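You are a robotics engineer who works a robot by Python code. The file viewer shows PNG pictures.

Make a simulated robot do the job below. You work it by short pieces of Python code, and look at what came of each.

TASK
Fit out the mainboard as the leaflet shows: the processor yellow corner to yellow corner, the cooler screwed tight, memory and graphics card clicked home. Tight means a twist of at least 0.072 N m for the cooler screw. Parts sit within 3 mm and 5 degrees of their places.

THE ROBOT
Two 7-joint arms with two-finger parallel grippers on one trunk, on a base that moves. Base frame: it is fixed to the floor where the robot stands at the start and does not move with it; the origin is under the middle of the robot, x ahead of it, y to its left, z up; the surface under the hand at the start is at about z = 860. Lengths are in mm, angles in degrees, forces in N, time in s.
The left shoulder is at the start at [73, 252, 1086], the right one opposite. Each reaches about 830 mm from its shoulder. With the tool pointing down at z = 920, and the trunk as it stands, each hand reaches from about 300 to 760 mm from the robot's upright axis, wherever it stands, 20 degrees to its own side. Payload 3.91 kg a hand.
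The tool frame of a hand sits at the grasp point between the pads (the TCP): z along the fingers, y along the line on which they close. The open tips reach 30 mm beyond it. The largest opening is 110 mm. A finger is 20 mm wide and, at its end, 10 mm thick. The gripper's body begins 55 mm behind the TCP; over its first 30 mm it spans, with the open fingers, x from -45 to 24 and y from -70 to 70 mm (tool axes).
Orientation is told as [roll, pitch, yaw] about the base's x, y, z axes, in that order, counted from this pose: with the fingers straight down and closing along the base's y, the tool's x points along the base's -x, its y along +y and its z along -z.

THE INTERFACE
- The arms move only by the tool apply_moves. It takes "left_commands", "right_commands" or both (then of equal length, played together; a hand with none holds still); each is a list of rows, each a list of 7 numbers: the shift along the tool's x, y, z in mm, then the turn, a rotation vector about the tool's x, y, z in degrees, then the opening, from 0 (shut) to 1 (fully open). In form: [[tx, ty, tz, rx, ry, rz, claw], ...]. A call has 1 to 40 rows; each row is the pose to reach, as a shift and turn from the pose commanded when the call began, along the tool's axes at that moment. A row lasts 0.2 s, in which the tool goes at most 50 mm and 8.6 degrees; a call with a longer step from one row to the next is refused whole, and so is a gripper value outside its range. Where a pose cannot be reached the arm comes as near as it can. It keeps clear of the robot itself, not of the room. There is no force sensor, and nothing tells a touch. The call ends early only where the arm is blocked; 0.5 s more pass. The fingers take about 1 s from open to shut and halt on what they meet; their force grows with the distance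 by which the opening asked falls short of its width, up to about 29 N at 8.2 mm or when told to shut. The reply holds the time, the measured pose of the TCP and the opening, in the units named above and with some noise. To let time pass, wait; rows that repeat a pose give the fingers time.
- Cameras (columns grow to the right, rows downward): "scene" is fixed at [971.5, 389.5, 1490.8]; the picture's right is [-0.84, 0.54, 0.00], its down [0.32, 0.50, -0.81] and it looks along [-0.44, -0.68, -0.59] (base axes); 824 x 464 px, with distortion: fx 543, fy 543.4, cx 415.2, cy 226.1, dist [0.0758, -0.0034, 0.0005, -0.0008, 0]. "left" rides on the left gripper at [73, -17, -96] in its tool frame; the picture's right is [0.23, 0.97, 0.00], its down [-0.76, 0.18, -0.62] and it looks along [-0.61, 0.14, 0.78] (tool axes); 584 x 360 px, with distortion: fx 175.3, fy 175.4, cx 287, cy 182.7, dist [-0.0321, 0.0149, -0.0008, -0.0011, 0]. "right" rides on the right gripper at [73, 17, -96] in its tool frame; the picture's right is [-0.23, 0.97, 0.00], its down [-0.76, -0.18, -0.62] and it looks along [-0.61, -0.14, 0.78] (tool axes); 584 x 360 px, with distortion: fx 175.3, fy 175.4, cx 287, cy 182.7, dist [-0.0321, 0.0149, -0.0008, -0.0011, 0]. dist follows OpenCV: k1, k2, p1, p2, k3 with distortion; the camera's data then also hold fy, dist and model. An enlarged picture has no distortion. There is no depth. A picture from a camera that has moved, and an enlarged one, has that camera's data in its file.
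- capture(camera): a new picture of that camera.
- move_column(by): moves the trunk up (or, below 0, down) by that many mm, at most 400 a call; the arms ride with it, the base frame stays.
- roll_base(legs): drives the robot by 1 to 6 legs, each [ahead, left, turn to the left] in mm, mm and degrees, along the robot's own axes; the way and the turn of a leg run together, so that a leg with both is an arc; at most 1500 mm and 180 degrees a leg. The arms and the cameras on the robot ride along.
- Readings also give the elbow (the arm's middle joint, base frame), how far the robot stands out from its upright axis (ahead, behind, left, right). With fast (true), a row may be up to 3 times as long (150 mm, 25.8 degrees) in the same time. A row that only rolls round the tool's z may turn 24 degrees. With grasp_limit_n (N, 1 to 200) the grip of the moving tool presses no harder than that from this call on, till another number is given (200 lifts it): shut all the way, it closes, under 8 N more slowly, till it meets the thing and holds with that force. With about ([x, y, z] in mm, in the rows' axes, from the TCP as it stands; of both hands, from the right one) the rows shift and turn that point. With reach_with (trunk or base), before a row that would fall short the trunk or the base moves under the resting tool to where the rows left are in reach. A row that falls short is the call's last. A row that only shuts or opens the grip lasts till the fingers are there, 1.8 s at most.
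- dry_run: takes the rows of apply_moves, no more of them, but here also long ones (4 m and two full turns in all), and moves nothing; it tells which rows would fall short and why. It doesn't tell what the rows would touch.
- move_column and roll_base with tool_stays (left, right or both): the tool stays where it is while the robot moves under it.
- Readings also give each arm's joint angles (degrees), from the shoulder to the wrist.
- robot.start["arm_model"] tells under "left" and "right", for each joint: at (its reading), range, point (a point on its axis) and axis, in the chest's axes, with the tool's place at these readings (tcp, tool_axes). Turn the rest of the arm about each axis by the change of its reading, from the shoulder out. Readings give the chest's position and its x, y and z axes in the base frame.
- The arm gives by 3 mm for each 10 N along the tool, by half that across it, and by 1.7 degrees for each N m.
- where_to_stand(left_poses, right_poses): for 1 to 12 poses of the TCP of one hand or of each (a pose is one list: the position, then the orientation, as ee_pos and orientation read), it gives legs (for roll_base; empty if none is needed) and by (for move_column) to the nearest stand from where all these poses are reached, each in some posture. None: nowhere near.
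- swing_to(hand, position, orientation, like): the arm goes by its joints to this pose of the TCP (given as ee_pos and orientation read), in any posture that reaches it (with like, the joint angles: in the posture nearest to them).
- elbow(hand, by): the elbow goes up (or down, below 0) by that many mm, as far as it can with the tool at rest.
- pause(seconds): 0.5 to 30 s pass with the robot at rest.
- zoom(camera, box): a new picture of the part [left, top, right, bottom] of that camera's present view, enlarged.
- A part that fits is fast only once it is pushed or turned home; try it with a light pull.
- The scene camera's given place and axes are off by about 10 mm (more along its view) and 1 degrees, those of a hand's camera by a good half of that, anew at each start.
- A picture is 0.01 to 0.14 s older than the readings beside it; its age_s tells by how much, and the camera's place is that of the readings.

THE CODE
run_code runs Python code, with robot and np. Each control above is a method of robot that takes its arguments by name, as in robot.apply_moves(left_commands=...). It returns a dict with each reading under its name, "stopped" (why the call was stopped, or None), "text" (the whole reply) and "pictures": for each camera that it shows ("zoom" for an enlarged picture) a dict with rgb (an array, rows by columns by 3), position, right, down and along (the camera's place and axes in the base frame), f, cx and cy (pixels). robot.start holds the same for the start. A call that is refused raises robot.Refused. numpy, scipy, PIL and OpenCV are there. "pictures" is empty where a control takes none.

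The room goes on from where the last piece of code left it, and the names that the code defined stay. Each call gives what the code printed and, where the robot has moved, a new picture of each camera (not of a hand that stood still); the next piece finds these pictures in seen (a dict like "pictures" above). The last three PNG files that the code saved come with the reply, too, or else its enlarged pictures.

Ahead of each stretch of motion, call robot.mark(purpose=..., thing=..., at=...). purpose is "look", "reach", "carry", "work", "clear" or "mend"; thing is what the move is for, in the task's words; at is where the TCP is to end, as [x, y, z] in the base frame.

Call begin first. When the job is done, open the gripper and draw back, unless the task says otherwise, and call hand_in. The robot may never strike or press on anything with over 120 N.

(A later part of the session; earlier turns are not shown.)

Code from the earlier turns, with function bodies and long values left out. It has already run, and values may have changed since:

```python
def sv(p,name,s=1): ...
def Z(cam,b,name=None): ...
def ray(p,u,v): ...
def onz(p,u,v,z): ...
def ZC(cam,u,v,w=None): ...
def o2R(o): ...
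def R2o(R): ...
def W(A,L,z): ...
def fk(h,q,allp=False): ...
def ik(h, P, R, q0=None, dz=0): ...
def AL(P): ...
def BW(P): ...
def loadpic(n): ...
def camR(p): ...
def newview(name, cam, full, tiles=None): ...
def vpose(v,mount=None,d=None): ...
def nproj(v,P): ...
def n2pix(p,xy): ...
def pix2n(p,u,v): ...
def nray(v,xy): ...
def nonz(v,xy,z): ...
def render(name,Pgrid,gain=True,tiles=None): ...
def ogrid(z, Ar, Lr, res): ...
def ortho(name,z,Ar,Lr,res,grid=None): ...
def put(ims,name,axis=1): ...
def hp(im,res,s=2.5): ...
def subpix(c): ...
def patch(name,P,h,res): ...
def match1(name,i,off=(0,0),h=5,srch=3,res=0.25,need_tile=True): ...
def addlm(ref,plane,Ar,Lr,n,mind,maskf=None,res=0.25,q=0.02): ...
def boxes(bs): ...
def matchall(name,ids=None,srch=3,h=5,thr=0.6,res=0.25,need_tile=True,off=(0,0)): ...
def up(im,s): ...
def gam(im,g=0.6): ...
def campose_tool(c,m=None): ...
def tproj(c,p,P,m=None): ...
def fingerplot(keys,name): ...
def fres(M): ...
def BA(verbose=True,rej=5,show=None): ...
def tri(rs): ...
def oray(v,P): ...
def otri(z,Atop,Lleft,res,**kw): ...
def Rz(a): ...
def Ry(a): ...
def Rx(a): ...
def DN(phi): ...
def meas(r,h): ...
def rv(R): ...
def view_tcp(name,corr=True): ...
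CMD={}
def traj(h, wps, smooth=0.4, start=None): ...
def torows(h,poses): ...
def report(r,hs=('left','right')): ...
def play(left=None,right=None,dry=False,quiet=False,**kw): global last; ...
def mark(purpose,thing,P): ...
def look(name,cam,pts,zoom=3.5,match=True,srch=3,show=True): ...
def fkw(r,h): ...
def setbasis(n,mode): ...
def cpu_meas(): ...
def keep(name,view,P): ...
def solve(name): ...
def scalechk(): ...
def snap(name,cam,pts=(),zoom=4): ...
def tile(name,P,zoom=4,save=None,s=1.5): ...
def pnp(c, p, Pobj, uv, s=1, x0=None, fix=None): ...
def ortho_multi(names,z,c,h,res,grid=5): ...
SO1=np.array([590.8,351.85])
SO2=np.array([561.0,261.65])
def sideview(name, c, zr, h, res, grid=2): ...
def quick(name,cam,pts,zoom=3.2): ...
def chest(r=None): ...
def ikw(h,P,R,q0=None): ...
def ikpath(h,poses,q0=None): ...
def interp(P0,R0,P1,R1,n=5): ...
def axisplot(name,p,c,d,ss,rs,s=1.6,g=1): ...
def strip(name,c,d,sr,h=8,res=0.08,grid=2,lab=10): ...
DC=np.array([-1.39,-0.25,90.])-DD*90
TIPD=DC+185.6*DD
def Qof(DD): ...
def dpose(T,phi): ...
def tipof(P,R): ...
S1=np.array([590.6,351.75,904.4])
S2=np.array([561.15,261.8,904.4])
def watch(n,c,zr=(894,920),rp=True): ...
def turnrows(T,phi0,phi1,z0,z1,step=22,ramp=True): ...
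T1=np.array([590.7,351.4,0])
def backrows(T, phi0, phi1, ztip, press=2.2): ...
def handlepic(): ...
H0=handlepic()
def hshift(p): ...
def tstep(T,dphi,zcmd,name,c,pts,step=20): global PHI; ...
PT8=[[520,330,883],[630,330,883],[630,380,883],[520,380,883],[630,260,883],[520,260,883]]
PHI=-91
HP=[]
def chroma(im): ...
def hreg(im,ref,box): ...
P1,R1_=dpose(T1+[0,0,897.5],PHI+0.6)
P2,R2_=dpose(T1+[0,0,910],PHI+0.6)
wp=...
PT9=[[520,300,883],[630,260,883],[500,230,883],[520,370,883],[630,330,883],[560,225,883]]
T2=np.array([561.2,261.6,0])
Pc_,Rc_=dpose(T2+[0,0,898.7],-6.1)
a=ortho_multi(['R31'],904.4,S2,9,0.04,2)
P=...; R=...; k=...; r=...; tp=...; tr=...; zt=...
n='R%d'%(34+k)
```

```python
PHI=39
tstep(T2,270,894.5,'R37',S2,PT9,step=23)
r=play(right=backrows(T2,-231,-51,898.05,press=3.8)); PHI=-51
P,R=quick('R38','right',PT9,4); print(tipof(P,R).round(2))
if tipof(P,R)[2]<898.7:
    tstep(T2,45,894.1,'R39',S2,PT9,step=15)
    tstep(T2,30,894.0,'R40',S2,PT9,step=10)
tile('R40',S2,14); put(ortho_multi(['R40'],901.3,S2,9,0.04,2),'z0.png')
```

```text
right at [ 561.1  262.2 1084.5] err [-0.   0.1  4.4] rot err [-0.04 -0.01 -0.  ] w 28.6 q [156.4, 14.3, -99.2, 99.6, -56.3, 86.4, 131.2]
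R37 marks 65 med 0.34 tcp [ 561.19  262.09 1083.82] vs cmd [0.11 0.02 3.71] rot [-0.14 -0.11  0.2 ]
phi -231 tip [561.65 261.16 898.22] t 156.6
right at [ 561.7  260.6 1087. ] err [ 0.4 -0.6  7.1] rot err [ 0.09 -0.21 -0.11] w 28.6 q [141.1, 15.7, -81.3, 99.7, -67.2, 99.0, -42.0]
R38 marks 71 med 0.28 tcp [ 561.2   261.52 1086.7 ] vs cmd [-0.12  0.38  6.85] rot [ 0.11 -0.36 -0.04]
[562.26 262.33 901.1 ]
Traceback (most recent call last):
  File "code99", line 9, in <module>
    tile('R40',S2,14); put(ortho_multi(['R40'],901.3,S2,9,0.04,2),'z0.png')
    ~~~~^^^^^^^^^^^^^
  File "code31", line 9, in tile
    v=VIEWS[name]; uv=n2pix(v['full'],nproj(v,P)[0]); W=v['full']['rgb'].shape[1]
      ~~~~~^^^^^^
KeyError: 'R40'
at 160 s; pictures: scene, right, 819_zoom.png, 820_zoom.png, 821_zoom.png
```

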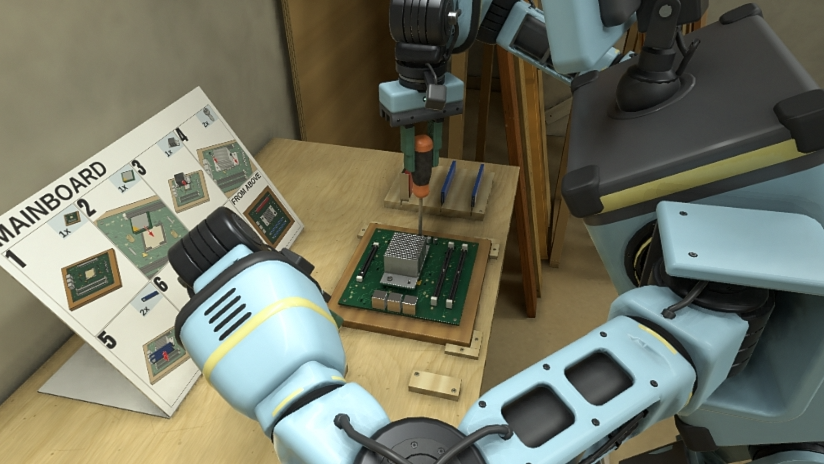

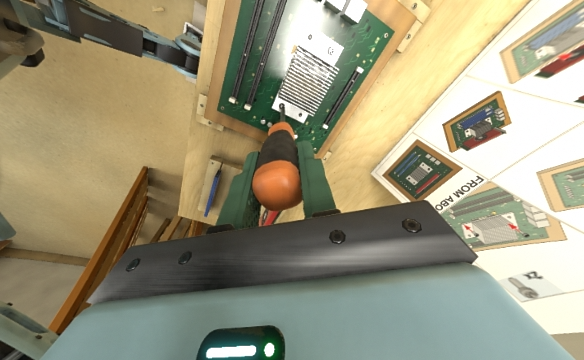

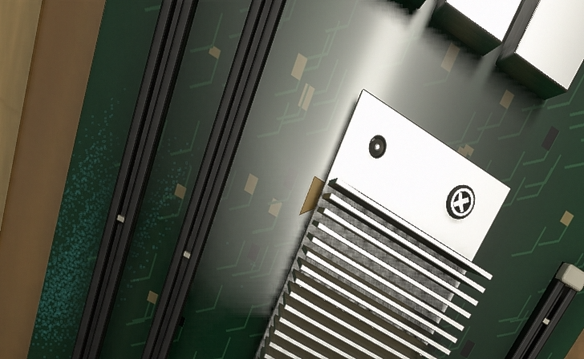

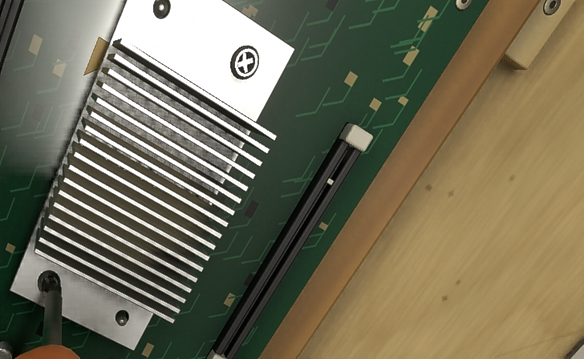

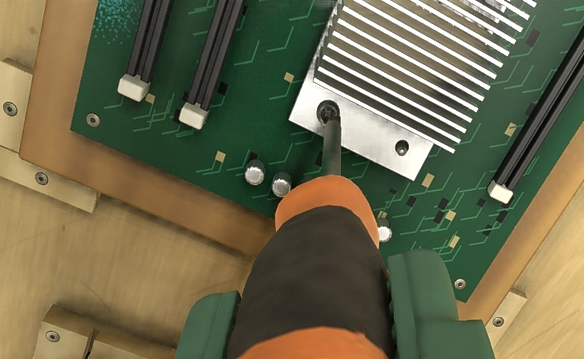

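```python
tile('R38',S2,14); tile('R37',S2,14) if False else None
snap('S10','scene',[S2+[0,0,45],S2+[0,0,80]],10)
put([ortho_multi(['R38'],901.5,S2,9,0.03,2),sideview('S10',S2,(935,953),9,0.03,1)],'z0.png')
put([H0['rgb'],handlepic()['rgb']],'z1.png')
```

```text
at 160 s; pictures: z0.png, z1.png
```

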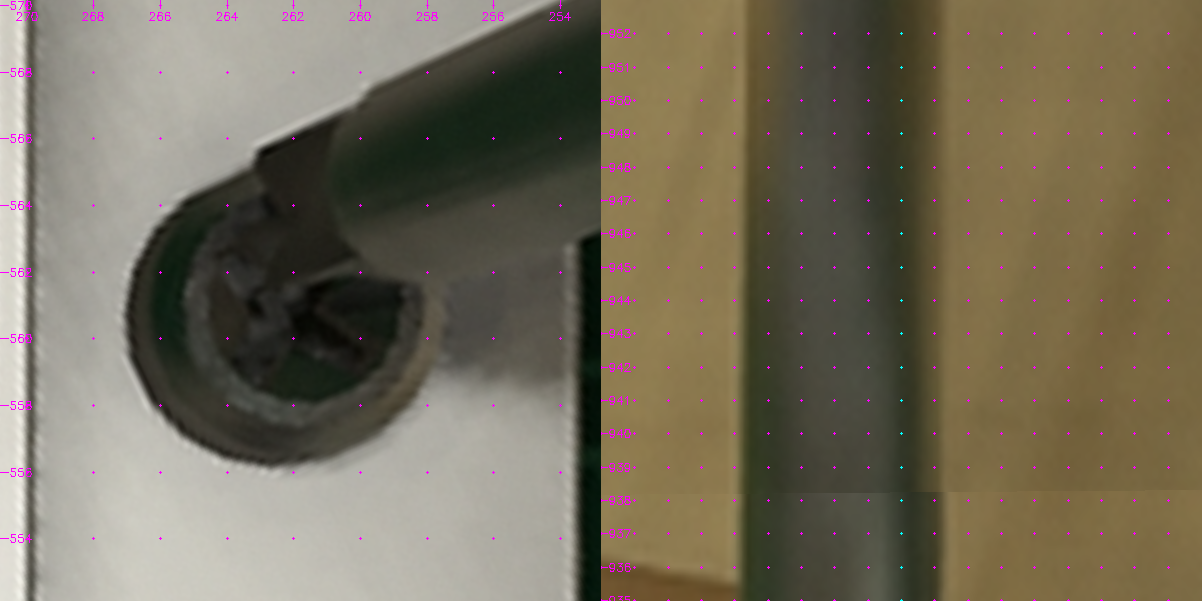

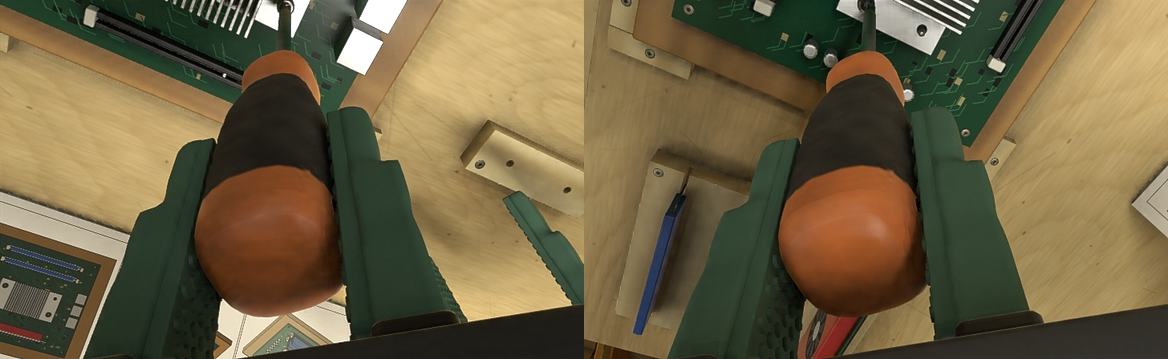

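```python
TIPD=TIPD+[-0.6,0.2,0]; DD=(TIPD-DC)/np.linalg.norm(TIPD-DC)
T2=np.array([560.9,261.55,0]); cur=tipof(*CMD['right'][:2]); print(cur)
mark('mend','cooler screw',dpose(T2+[0,0,897],-51)[0])
r=play(right=[dpose([cur[0],cur[1],902.5],-51)+(0,),dpose(T2+[0,0,903.6],-51)+(0,),dpose(T2+[0,0,903.2],-51)+(0,)])
P,R=quick('R39','right',PT9,4); tp=tipof(P,R); print(tp.round(2))
tile('R39',S2,14); put([ortho_multi(['R39'],901.7,S2,9,0.03,2)],'z0.png')
```

```text
[561.73297175 261.25968224 894.23882244]
right at [ 562.3  260.3 1089. ] err [ 1.3 -0.8  0.2] rot err [-0.13 -0.07 -0.2 ] w 28.6 q [141.3, 15.7, -80.9, 99.3, -66.7, 99.5, -42.1]
R39 marks 74 med 0.3 tcp [ 561.17  260.41 1090.  ] vs cmd [ 0.15 -0.68  1.18] rot [-0.11 -0.28 -0.1 ]
[561.96 260.51 904.38]
at 161 s; pictures: scene, right, z0.png
```

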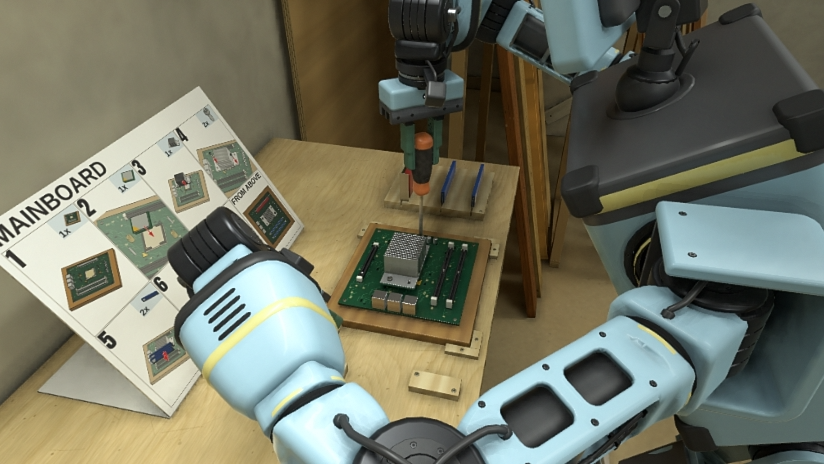

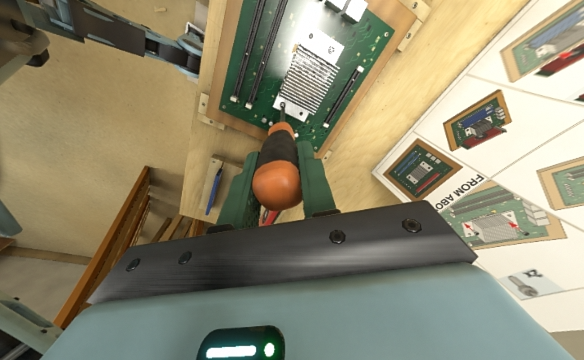

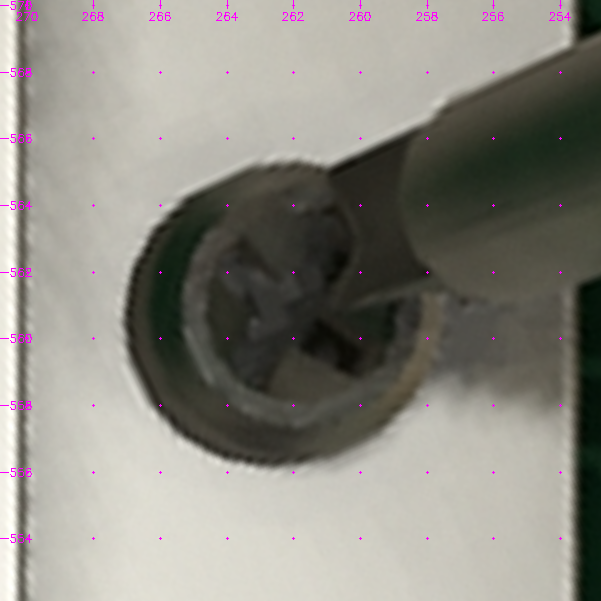

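```python
T2=np.array([560.2,262.2,0])
mark('work','cooler screw',dpose(T2+[0,0,897],-51)[0])
r=play(right=[dpose(T2+[0,0,z],-51)+(0,) for z in (902.5,901,899.5,898,896.8)])
P,R=quick('R40','right',PT9,4); tp=tipof(P,R); print(tp.round(2))
tile('R40',S2,14); put([ortho_multi(['R40'],901.7,S2,9,0.03,2)],'z0.png')
```

```text
right at [ 559.7  262.2 1082.8] err [-0.7  0.4  0.4] rot err [-0.27 -0.06 -0.2 ] w 28.6 q [140.8, 15.5, -81.3, 99.9, -67.2, 99.1, -41.6]
R40 marks 74 med 0.29 tcp [ 559.84  262.29 1083.65] vs cmd [-0.48  0.56  1.22] rot [-0.26 -0.24 -0.11]
[560.49 261.91 898.03]
at 162 s; pictures: scene, right, z0.png
```

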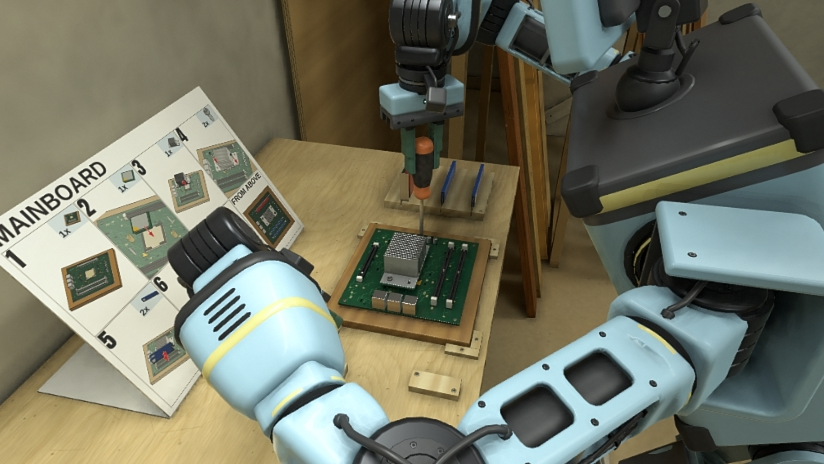

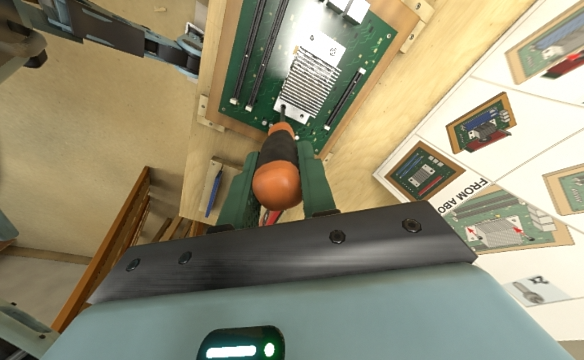

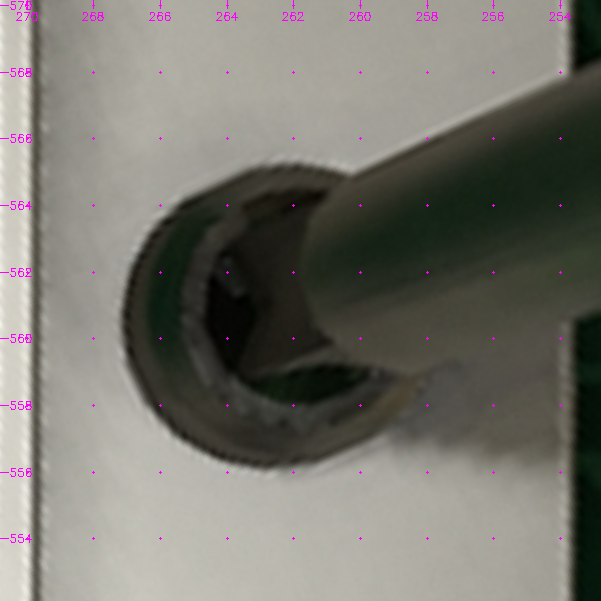

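```python
T2=np.array([560.8,261.8,0]); PHI=-51
r=play(right=[dpose(T2+[0,0,894.3],-51)+(0,),dpose(T2+[0,0,894.2],-63)+(0,),dpose(T2+[0,0,894.2],-77)+(0,),dpose(T2+[0,0,894.1],-91)+(0,)]); PHI=-91
P,R=quick('R41','right',PT9,4); print(tipof(P,R).round(2))
tstep(T2,32,894.0,'R42',S2,PT9,step=11)
tstep(T2,25,893.9,'R43',S2,PT9,step=9)
tile('R43',S2,14); put(ortho_multi(['R43'],901.3,S2,9,0.04,2),'z0.png')
```

```text
right at [ 559.9  262.  1082.7] err [-0.7  0.6  3. ] rot err [-0.14  0.23 -0.2 ] w 28.6 q [145.0, 16.2, -86.1, 100.5, -64.6, 94.6, -3.3]
R41 marks 69 med 0.28 tcp [ 560.4   261.98 1083.46] vs cmd [-0.19  0.62  3.74] rot [-0.1  -0.02 -0.02]
[560.67 262.08 897.84]
right at [ 558.6  261.  1083.1] err [-1.8 -0.5  3.5] rot err [ 0.06 -0.01  0.2 ] w 28.6 q [149.4, 16.4, -90.6, 101.1, -62.1, 90.8, 27.2]
R42 marks 45 med 0.22 tcp [ 560.    261.81 1083.46] vs cmd [-0.39  0.26  3.84] rot [ 0.02 -0.16  0.18]
phi -123 tip [560.92 262.13 897.84] t 164.2
right at [ 558.5  261.1 1083. ] err [-1.8 -0.7  3.5] rot err [ 0.13  0.02 -0.1 ] w 28.6 q [152.2, 16.1, -93.8, 101.1, -60.3, 88.6, 51.2]
R43 marks 39 med 0.36 tcp [ 560.    261.4  1083.28] vs cmd [-0.32 -0.34  3.76] rot [ 0.17 -0.18 -0.03]
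phi -148 tip [561.07 262.01 897.66] t 165.2
at 165 s; pictures: scene, right, z0.png
```

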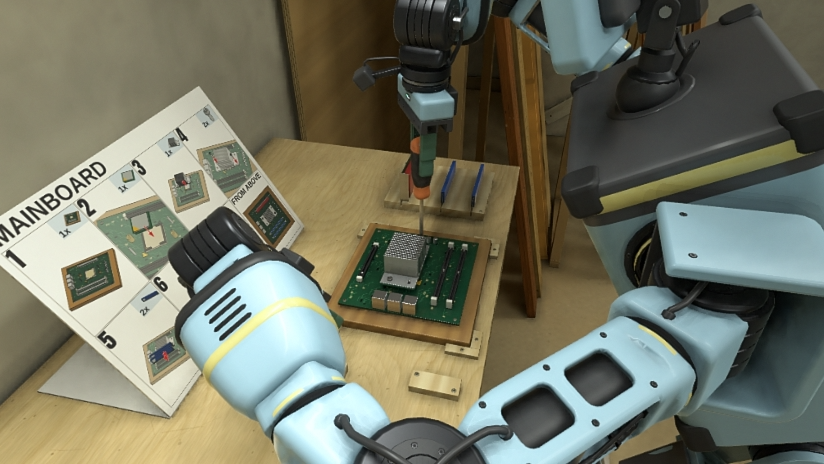

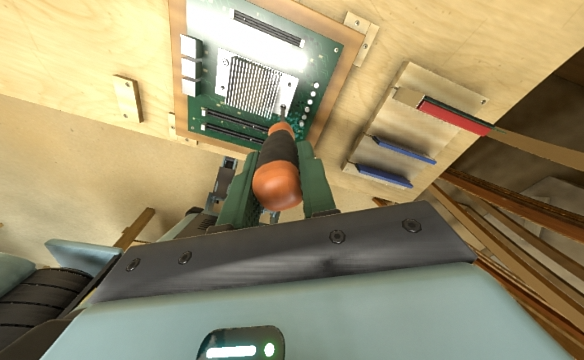

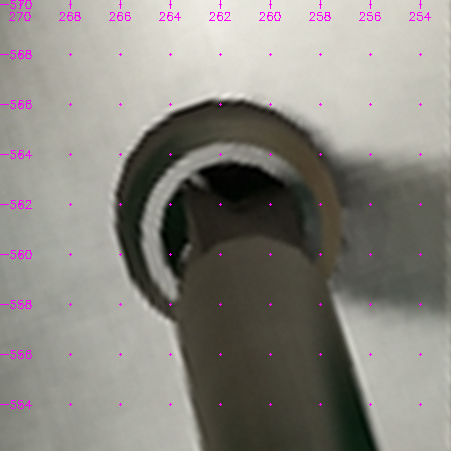

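```python
tstep(T2,30,893.8,'R44',S2,PT9,step=10)
tile('R44',S2,14); a=ortho_multi(['R44'],901.2,S2,9,0.04,2)
put(a,'z0.png'); hp_=handlepic()['rgb']; print(hreg(hp_,HP[0],(280,155,322,190)),hreg(hp_,HP[0],(250,65,310,95)))
```

```text
right at [ 560.5  261.3 1083.5] err [ 0.2 -0.7  4.1] rot err [-0.07 -0.05  0.1 ] w 28.6 q [153.8, 15.4, -96.1, 100.7, -59.0, 87.5, 80.1]
R44 marks 37 med 0.43 tcp [ 560.52  262.31 1083.48] vs cmd [0.17 0.32 4.06] rot [-0.08 -0.08  0.18]
phi -178 tip [561.24 261.86 897.86] t 166.2
[0.46 0.24] [-0.02  0.31]
at 166 s; pictures: scene, right, z0.png
```

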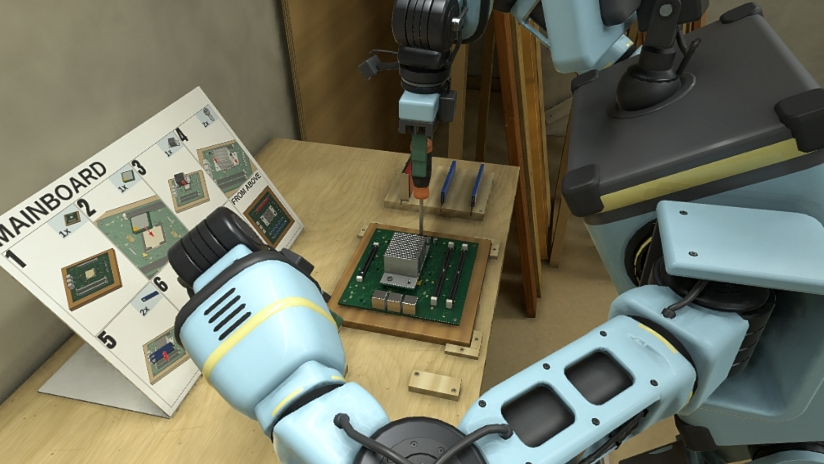

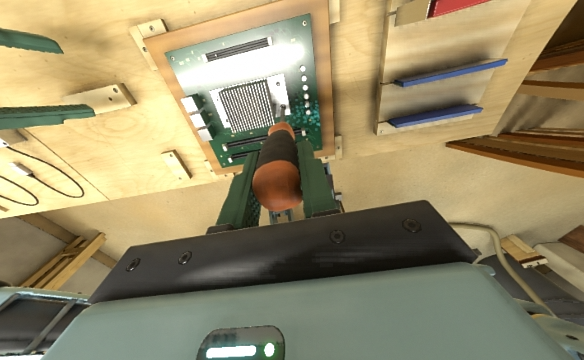

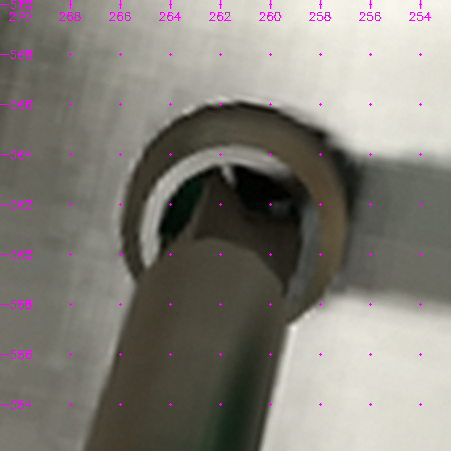

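```python
tstep(T2,30,893.8,'R45',S2,PT9,step=10)
tile('R45',S2,14); a=ortho_multi(['R45'],901.2,S2,9,0.04,2)
put(a,'z0.png'); hp_=handlepic()['rgb']; print(hreg(hp_,HP[0],(280,155,322,190)),hreg(hp_,HP[0],(250,65,310,95)))
```

```text
right at [ 561.2  261.3 1083.4] err [ 0.7 -0.9  4. ] rot err [ 0.14  0.21 -0.1 ] w 28.6 q [153.7, 15.0, -95.9, 100.1, -58.9, 88.3, 110.0]
R45 marks 47 med 0.38 tcp [ 561.03  261.76 1083.23] vs cmd [ 0.52 -0.42  3.81] rot [0.07 0.03 0.13]
phi -208 tip [561.23 261.61 897.61] t 167.3
[-0.14 -0.18] [-0.21  0.44]
at 167 s; pictures: scene, right, z0.png
```

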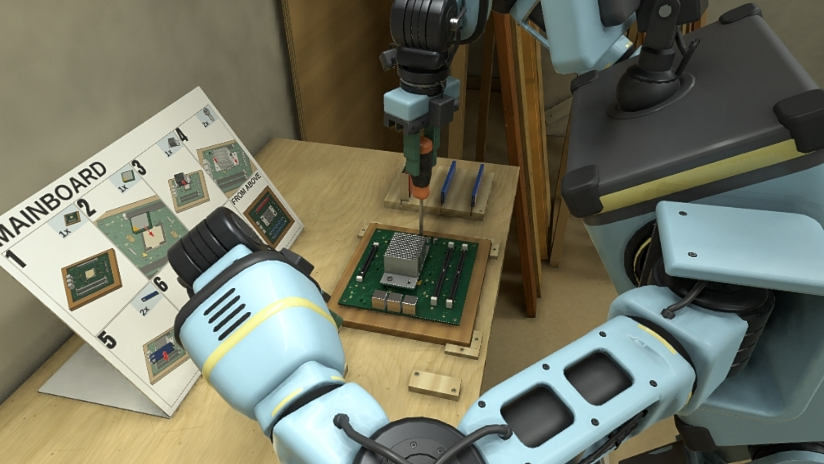

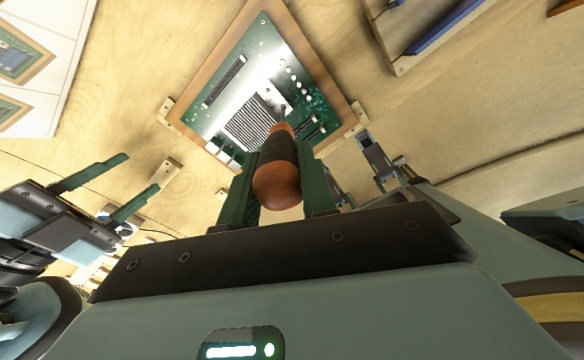

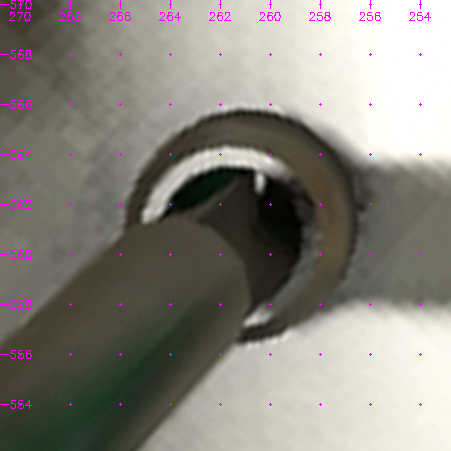

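```python
ims=[]
for n,dp in (('R46',28),('R47',26)):
    tstep(T2,dp,893.7,n,S2,PT9,step=10)
    tile(n,S2,14); ims.append(ortho_multi([n],901.1,S2,9,0.04,2))
    hp_=handlepic()['rgb']; print(hreg(hp_,HP[0],(280,155,322,190)),hreg(hp_,HP[0],(250,65,310,95)))
    if tipof(*view_tcp(n))[2]>898.1: break
put(ims,'z0.png')
```

```text
right at [ 562.1  262.9 1083. ] err [1.4 0.6 3.7] rot err [0.08 0.15 0.1 ] w 28.6 q [154.7, 14.5, -97.3, 99.6, -57.6, 87.9, 137.2]
R46 marks 61 med 0.41 tcp [ 561.14  262.07 1083.42] vs cmd [ 0.41 -0.21  4.09] rot [-0.05  0.02  0.11]
phi -236 tip [561.17 261.44 897.79] t 168.3
[-0.34 -0.08] [0.33 0.66]
right at [ 562.1  262.6 1083. ] err [1.1 0.4 3.7] rot err [ 0.05 -0.02  0.2 ] w 28.6 q [157.9, 13.9, -101.2, 99.2, -54.4, 85.3, 160.8]
R47 marks 57 med 0.36 tcp [ 560.89  261.76 1083.34] vs cmd [-0.04 -0.5   4.02] rot [ 0.01 -0.09  0.36]
phi -262 tip [561.05 261.34 897.72] t 169.2
[-0.45 -0.07] [0.55 0.91]
at 169 s; pictures: scene, right, z0.png
```

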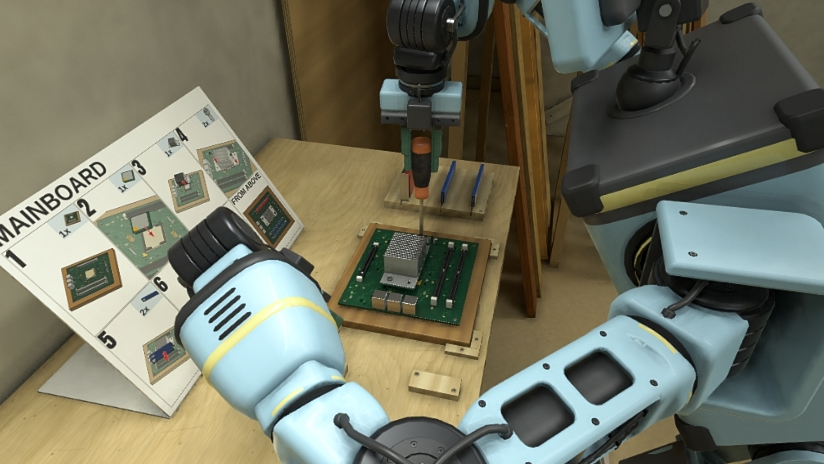

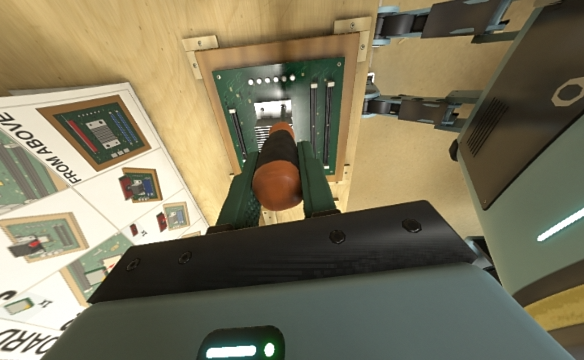

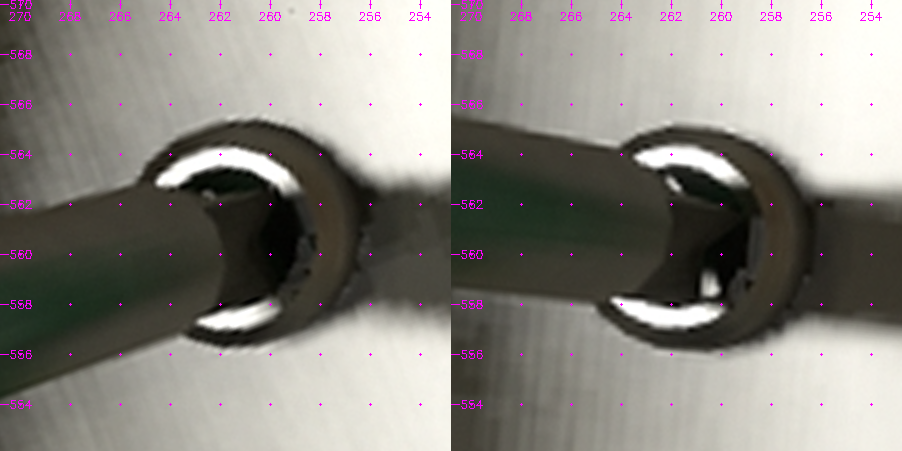

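```python
r=play(right=[dpose(T2+[0,0,z],PHI)+(0,) for z in (897,901,905)])
P,R=quick('R48','right',PT9,4); print(tipof(P,R).round(2))
tile('R48',S2,14); put(ortho_multi(['R48'],901.0,S2,9,0.03,2),'z0.png')
```

```text
right at [ 558.7  262.3 1091.8] err [-2.2  0.1  1.2] rot err [-0.05 -0.03 -0.  ] w 28.6 q [158.6, 13.9, -100.6, 98.6, -53.7, 86.2, 160.7]
R48 marks 59 med 0.38 tcp [ 559.68  261.63 1092.18] vs cmd [-1.26 -0.63  1.56] rot [-0.04 -0.12  0.09]
[559.92 261.06 906.56]
at 170 s; pictures: scene, right, z0.png
```

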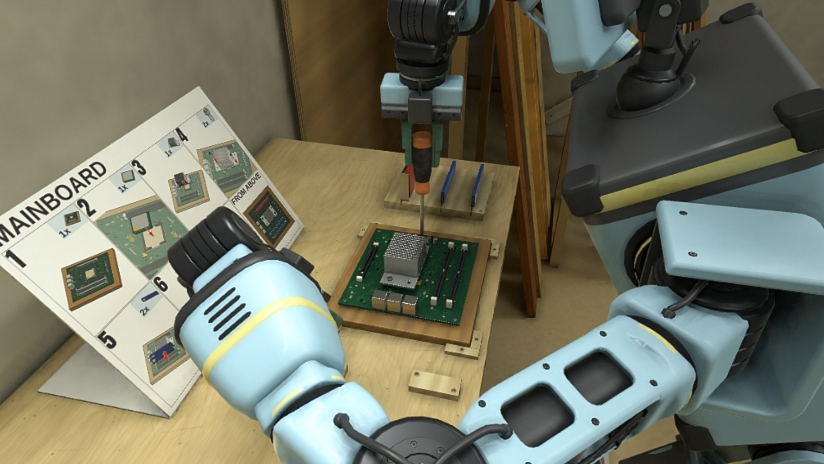

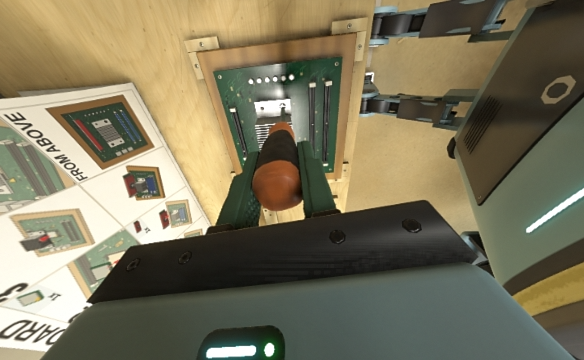

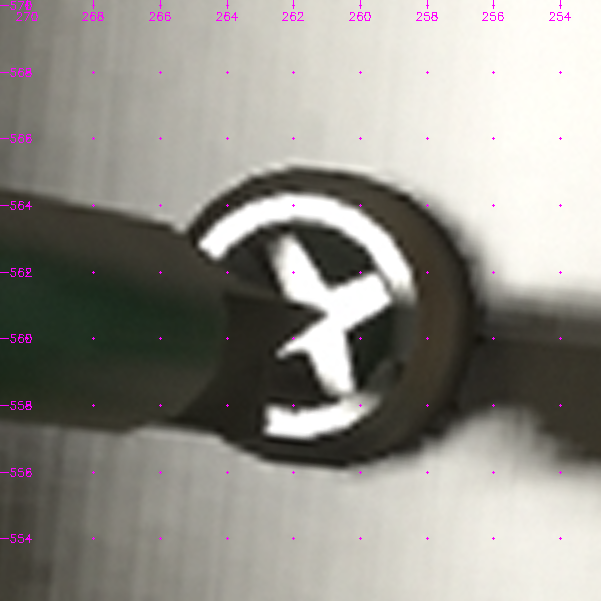

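```python
T2=np.array([560.7,261.9,0])
tr=turnrows(T2,PHI,-76,905,904,step=23)+[dpose(T2+[0,0,z],-76)+(0,) for z in (902.5,)]
r=play(right=tr); PHI=-76
P,R=quick('R49','right',PT9,4); tp=tipof(P,R); print(tp.round(2))
T2[:2]+=0.6*(SO2-tp[:2]); print(T2)
r=play(right=[dpose(T2+[0,0,z],-76)+(0,) for z in (901.5,899.5,898,896.3)])
P,R=quick('R50','right',PT9,4); tp=tipof(P,R); print(tp.round(2))
tile('R50',S2,14); put(ortho_multi(['R50'],901.0,S2,9,0.03,2),'z0.png')
```

```text
right at [ 560.5  262.5 1087.4] err [-0.1  1.  -0.7] rot err [-0.03 -0.08 -0.1 ] w 28.6 q [138.1, 15.1, -77.3, 99.9, -69.6, 102.1, -15.5]
R49 marks 81 med 0.29 tcp [ 560.35  262.19 1088.37] vs cmd [-0.26  0.76  0.25] rot [-0.03 -0.29 -0.06]
[561.37 262.55 902.75]
[560.47654994 261.35963464   0.        ]
right at [ 561.4  261.8 1081.9] err [ 1.  1. -0.] rot err [-0.05  0.01 -0.1 ] w 28.6 q [137.6, 15.5, -78.3, 100.8, -69.9, 101.0, -15.4]
R50 marks 76 med 0.26 tcp [ 560.05  261.91 1083.2 ] vs cmd [-0.34  1.02  1.28] rot [-0.07 -0.18 -0.06]
[560.71 262.17 897.58]
at 174 s; pictures: scene, right, z0.png
```

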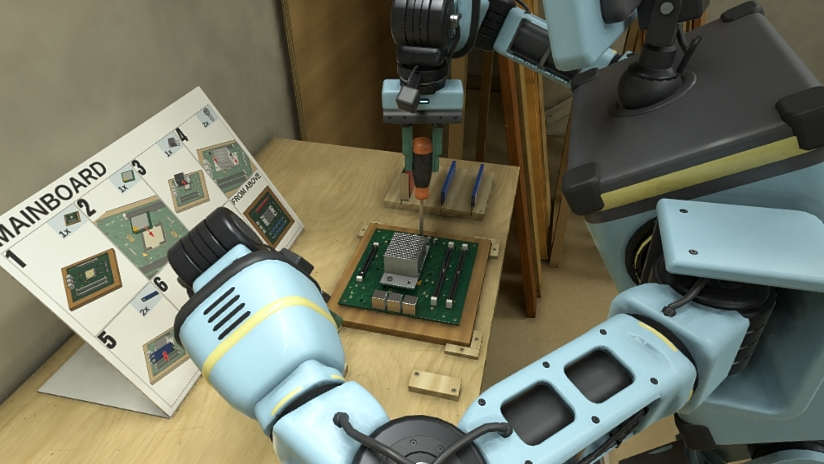

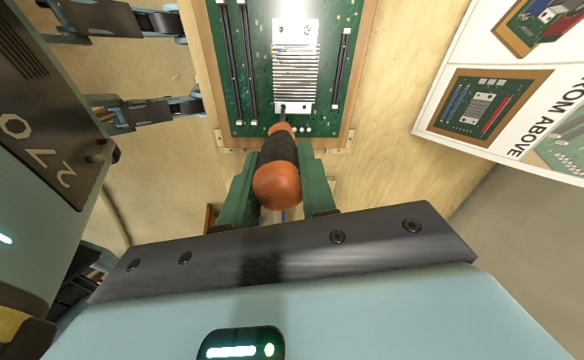

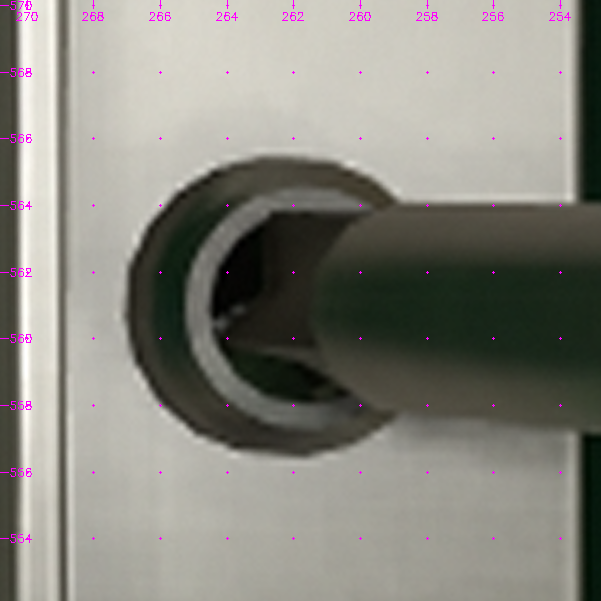

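```python
T2=np.array([560.8,261.6,0])
r=play(right=[dpose(T2+[0,0,893.6],ph)+(0,) for ph in (-76,-86,-96,-106,-116)]); PHI=-116
P,R=quick('R51','right',PT9,4); print(tipof(P,R).round(2))
tile('R51',S2,14); put(ortho_multi(['R51'],901.0,S2,9,0.03,2),'z0.png')
hp_=handlepic()['rgb']; print(hreg(hp_,HP[0],(280,155,322,190)),hreg(hp_,HP[0],(250,65,310,95)))
```

```text
right at [ 561.1  261.9 1081.8] err [0.7 0.6 2.6] rot err [ 0.06 -0.    0.3 ] w 28.6 q [140.9, 16.0, -82.0, 101.2, -68.2, 97.8, 23.3]
R51 marks 52 med 0.24 tcp [ 559.92  261.76 1083.17] vs cmd [-0.51  0.47  3.95] rot [ 0.04 -0.18  0.47]
[560.86 262.21 897.55]
[-0.25  0.36] [0.7  0.45]
at 175 s; pictures: scene, right, z0.png
```

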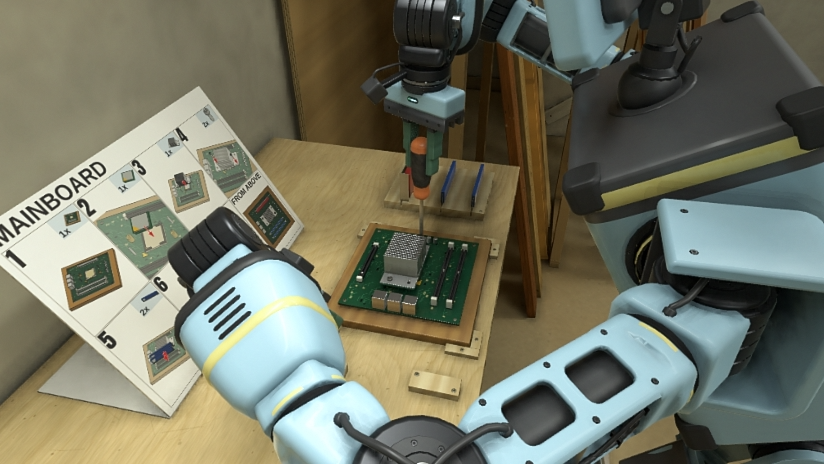

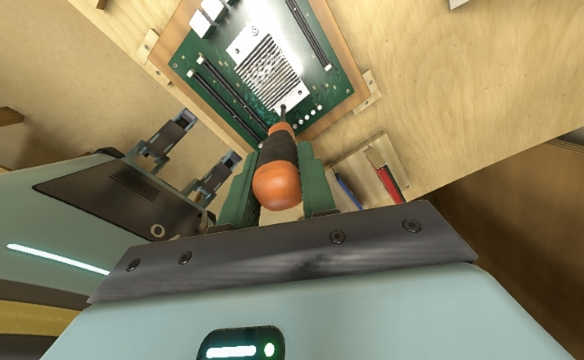

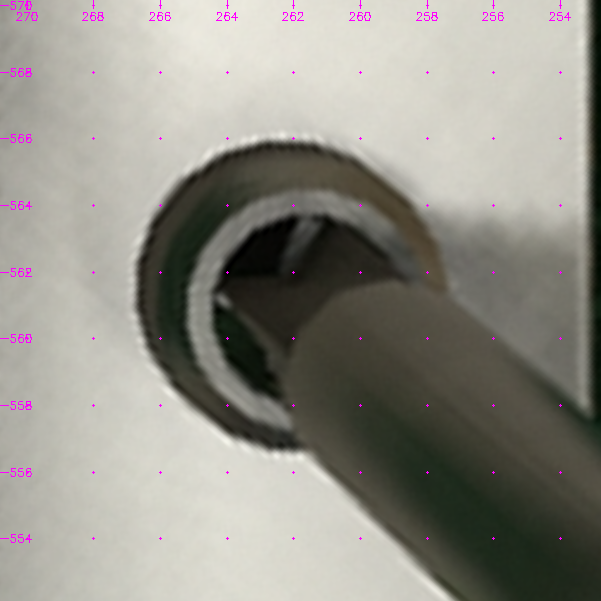

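```python
r=play(right=[dpose(T2+[0,0,z],PHI)+(0,) for z in (897,901,907)])
P,R=quick('R52','right',PT9,4)
tile('R52',S1,14); tile('R52',S2,14); put([ortho_multi(['R52','R38'],898.4,S1,7,0.03,2),ortho_multi(['R52'],898.1,S2,7,0.03,2)],'z0.png')
```

```text
right at [ 562.   263.1 1092.3] err [ 1.6  1.8 -0.3] rot err [ 0.1  -0.13  0.1 ] w 28.6 q [142.7, 15.8, -82.3, 100.0, -66.9, 98.0, 22.7]
R52 marks 52 med 0.27 tcp [ 561.69  262.15 1092.63] vs cmd [1.26 0.86 0.01] rot [ 0.04 -0.36  0.19]
at 176 s; pictures: scene, right, z0.png
```

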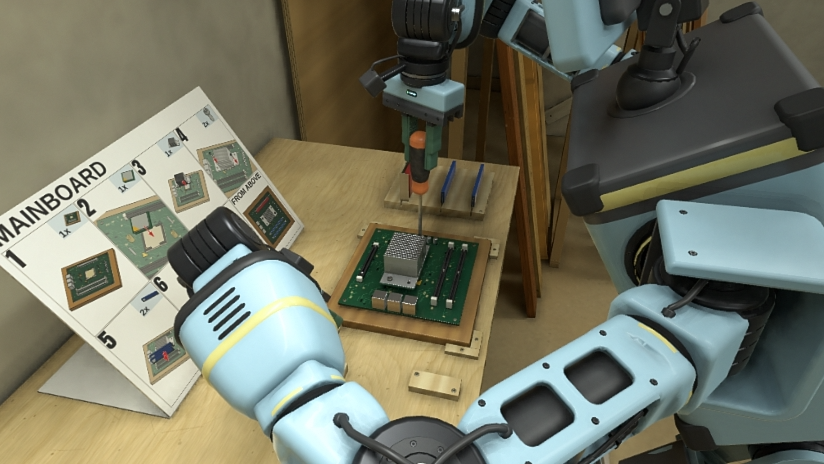

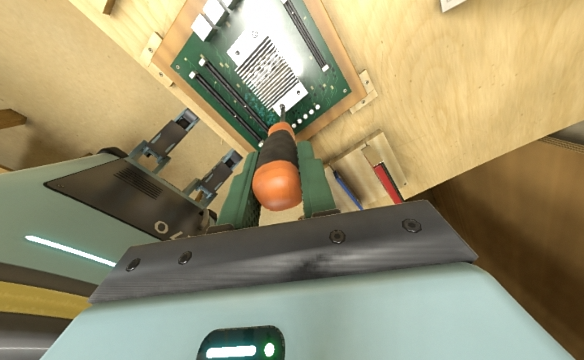

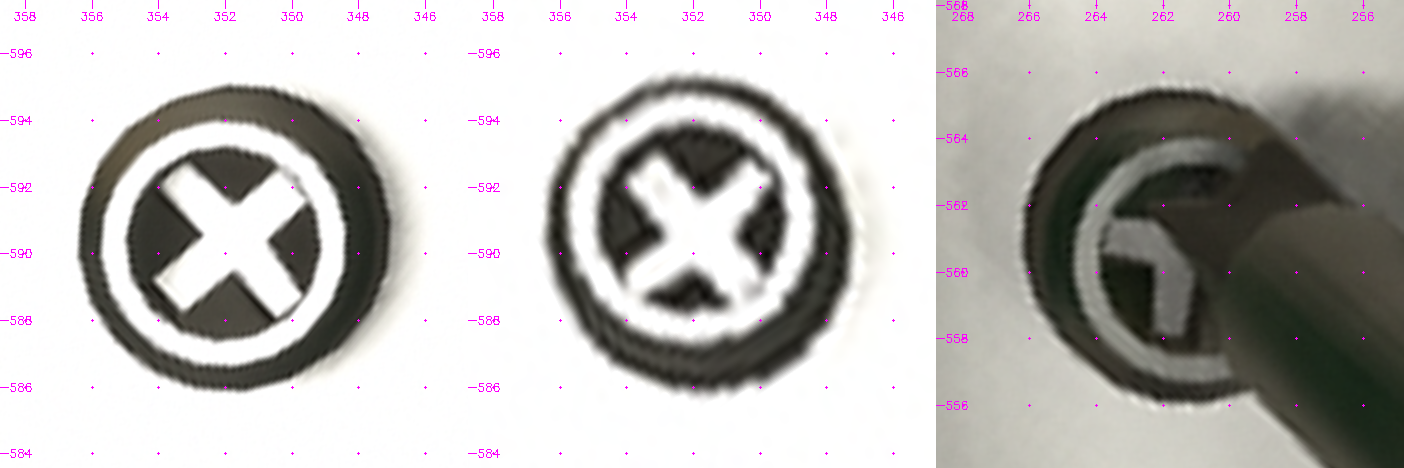

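```python
T1=np.array([590.9,351.4,0])
wp=[dpose([561,261.5,950],PHI+12)+(0,90,40),dpose([590,350,950],-62)+(0,110,40),dpose(T1+[0,0,925],-57)+(0,80,40),dpose(T1+[0,0,904],-57)+(0,50)]
tr=traj('right',wp,smooth=0.4); print([ tipof(P,R).round().tolist() for P,R,g in tr])
mark('carry','screwdriver',wp[-1][0])
r=play(right=tr); PHI=-57
P,R=quick('R53','right',PT8,4); tp=tipof(P,R); print(tp.round(2),SO1)
watch('R53',S1+[0,0,-3.1],zr=(890,912))
```

```text
[[561.0, 262.0, 910.0], [561.0, 262.0, 924.0], [561.0, 262.0, 941.0], [564.0, 269.0, 950.0], [569.0, 285.0, 950.0], [574.0, 301.0, 950.0], [579.0, 317.0, 950.0], [584.0, 332.0, 950.0], [589.0, 347.0, 948.0], [590.0, 351.0, 937.0], [591.0, 351.0, 923.0], [591.0, 351.0, 913.0], [591.0, 351.0, 906.0], [591.0, 351.0, 904.0]]
right at [ 590.6  349.  1090.1] err [-0.4 -1.9  0.5] rot err [ 0.17  0.02 -0.1 ] w 28.6 q [139.4, -0.6, -79.9, 79.2, -72.0, 101.4, -40.0]
R53 marks 59 med 0.25 tcp [ 590.78  349.93 1089.84] vs cmd [-0.19 -1.    0.22] rot [ 0.2  -0.14 -0.03]
[591.15 351.06 904.22] [590.8  351.85]
at 179 s; pictures: scene, right, z0.png
```

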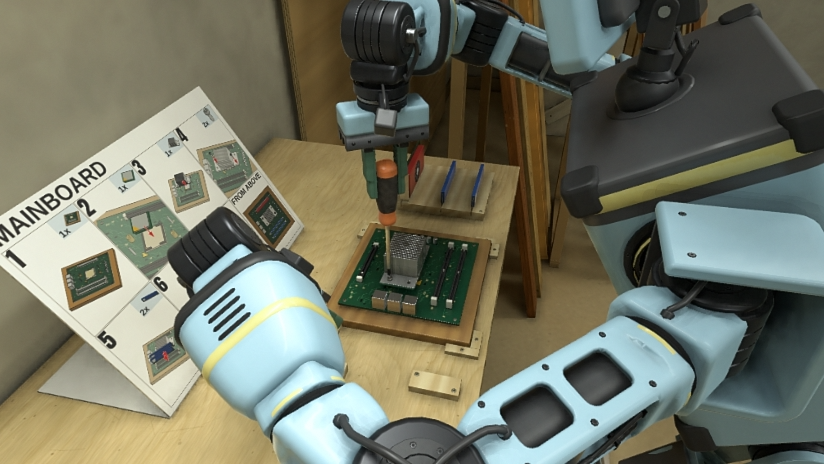

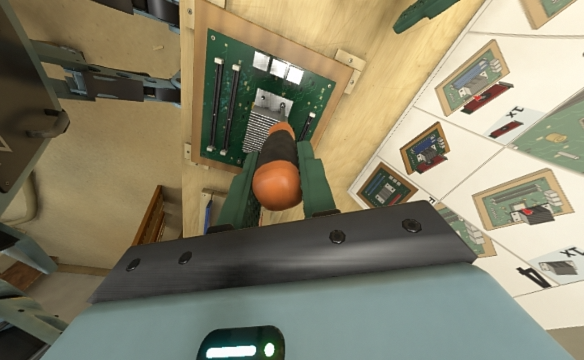

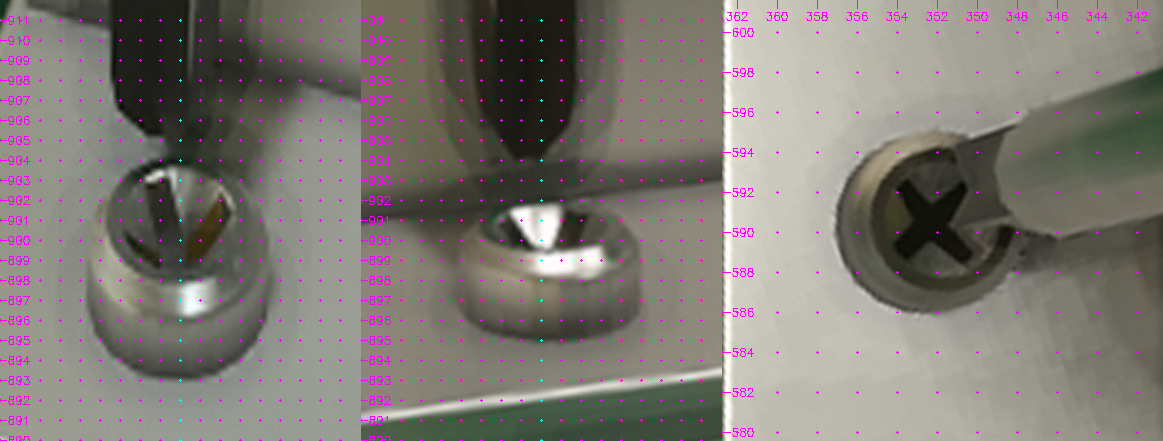

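```python
T1=np.array([590.6,351.9,0])
mark('work','cooler screw',dpose(T1+[0,0,897],-57)[0])
r=play(right=[dpose(T1+[0,0,z],-57)+(0,) for z in (902.5,900.5,898.5,896.5)])
P,R=quick('R54','right',PT8,4); tp=tipof(P,R); print(tp.round(2))
if tp[2]<898.4:
    T1=np.array([590.7,351.6,0])
    r=play(right=[dpose(T1+[0,0,893.8],ph)+(0,) for ph in (-57,-70,-87,-104,-120,-132)]); PHI=-132
    P,R=quick('R55','right',PT8,4); print(tipof(P,R).round(2))
    watch('R55',S1+[0,0,-3.2],zr=(890,912))
```

```text
right at [ 591.7  350.3 1083.3] err [ 1.  -1.1  1.2] rot err [ 0.34  0.13 -0.1 ] w 28.6 q [138.8, -0.5, -80.2, 80.0, -72.4, 100.8, -39.6]
R54 marks 60 med 0.28 tcp [ 590.15  350.52 1083.44] vs cmd [-0.52 -0.91  1.32] rot [ 0.32 -0.09 -0.04]
[590.38 352.04 897.82]
right at [ 588.7  352.4 1082.7] err [-1.5  1.   3.3] rot err [ 0.06 -0.16  0.4 ] w 28.6 q [145.8, 0.0, -88.4, 81.0, -66.2, 94.1, 33.3]
R55 marks 70 med 0.23 tcp [ 589.61  351.8  1083.18] vs cmd [-0.65  0.39  3.76] rot [ 0.08 -0.2   0.59]
[590.69 352.26 897.56]
at 182 s; pictures: scene, right, z0.png
```

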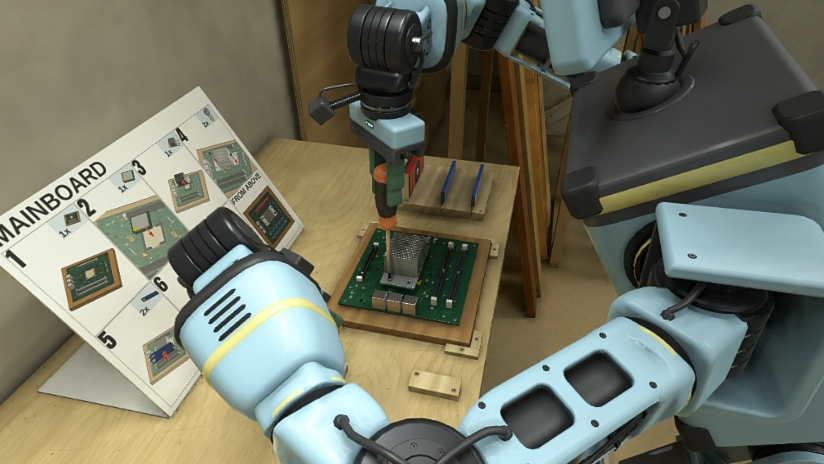

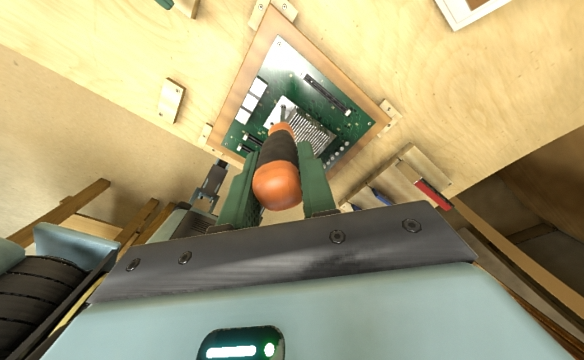

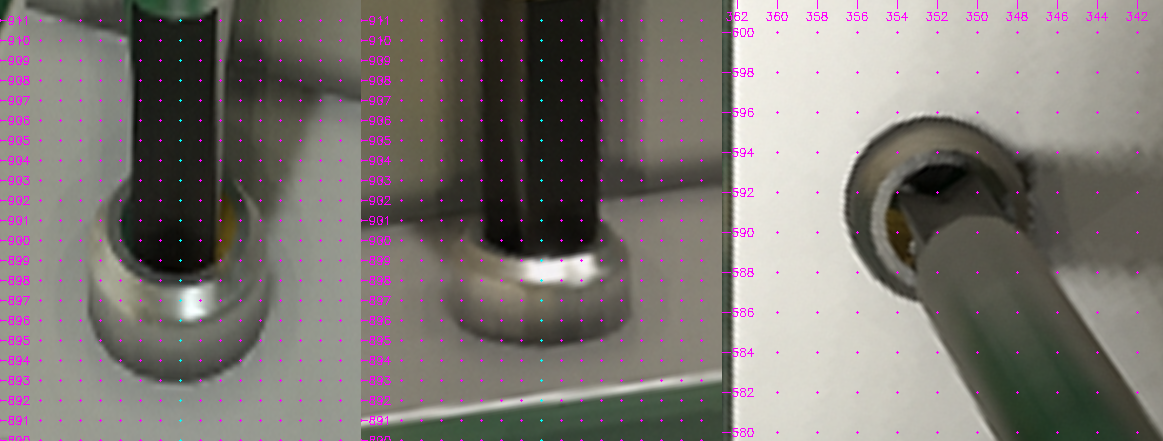

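```python
mark('clear','cooler screw',dpose(T1+[0,0,912],PHI)[0])
r=play(right=[dpose(T1+[0,0,z],PHI)+(0,) for z in (897,902,912)])
P,R=quick('R56','right',PT8,4)
tile('R56',S1,14); snap('S11','scene',[S1],14); put([ortho_multi(['R56'],898.2,S1,7,0.03,2),ortho_multi(['S11'],901.1,S1,7,0.03,2)],'z0.png')
```

```text
right at [ 588.3  350.4 1098. ] err [-2.  -1.1  0.4] rot err [ 0.2  -0.01 -0.2 ] w 28.6 q [147.0, -0.2, -87.5, 79.5, -65.2, 95.7, 33.3]
R56 marks 74 med 0.27 tcp [ 589.24  351.28 1098.  ] vs cmd [-1.01 -0.13  0.38] rot [ 0.03 -0.15 -0.09]
at 183 s; pictures: scene, right, z0.png
```

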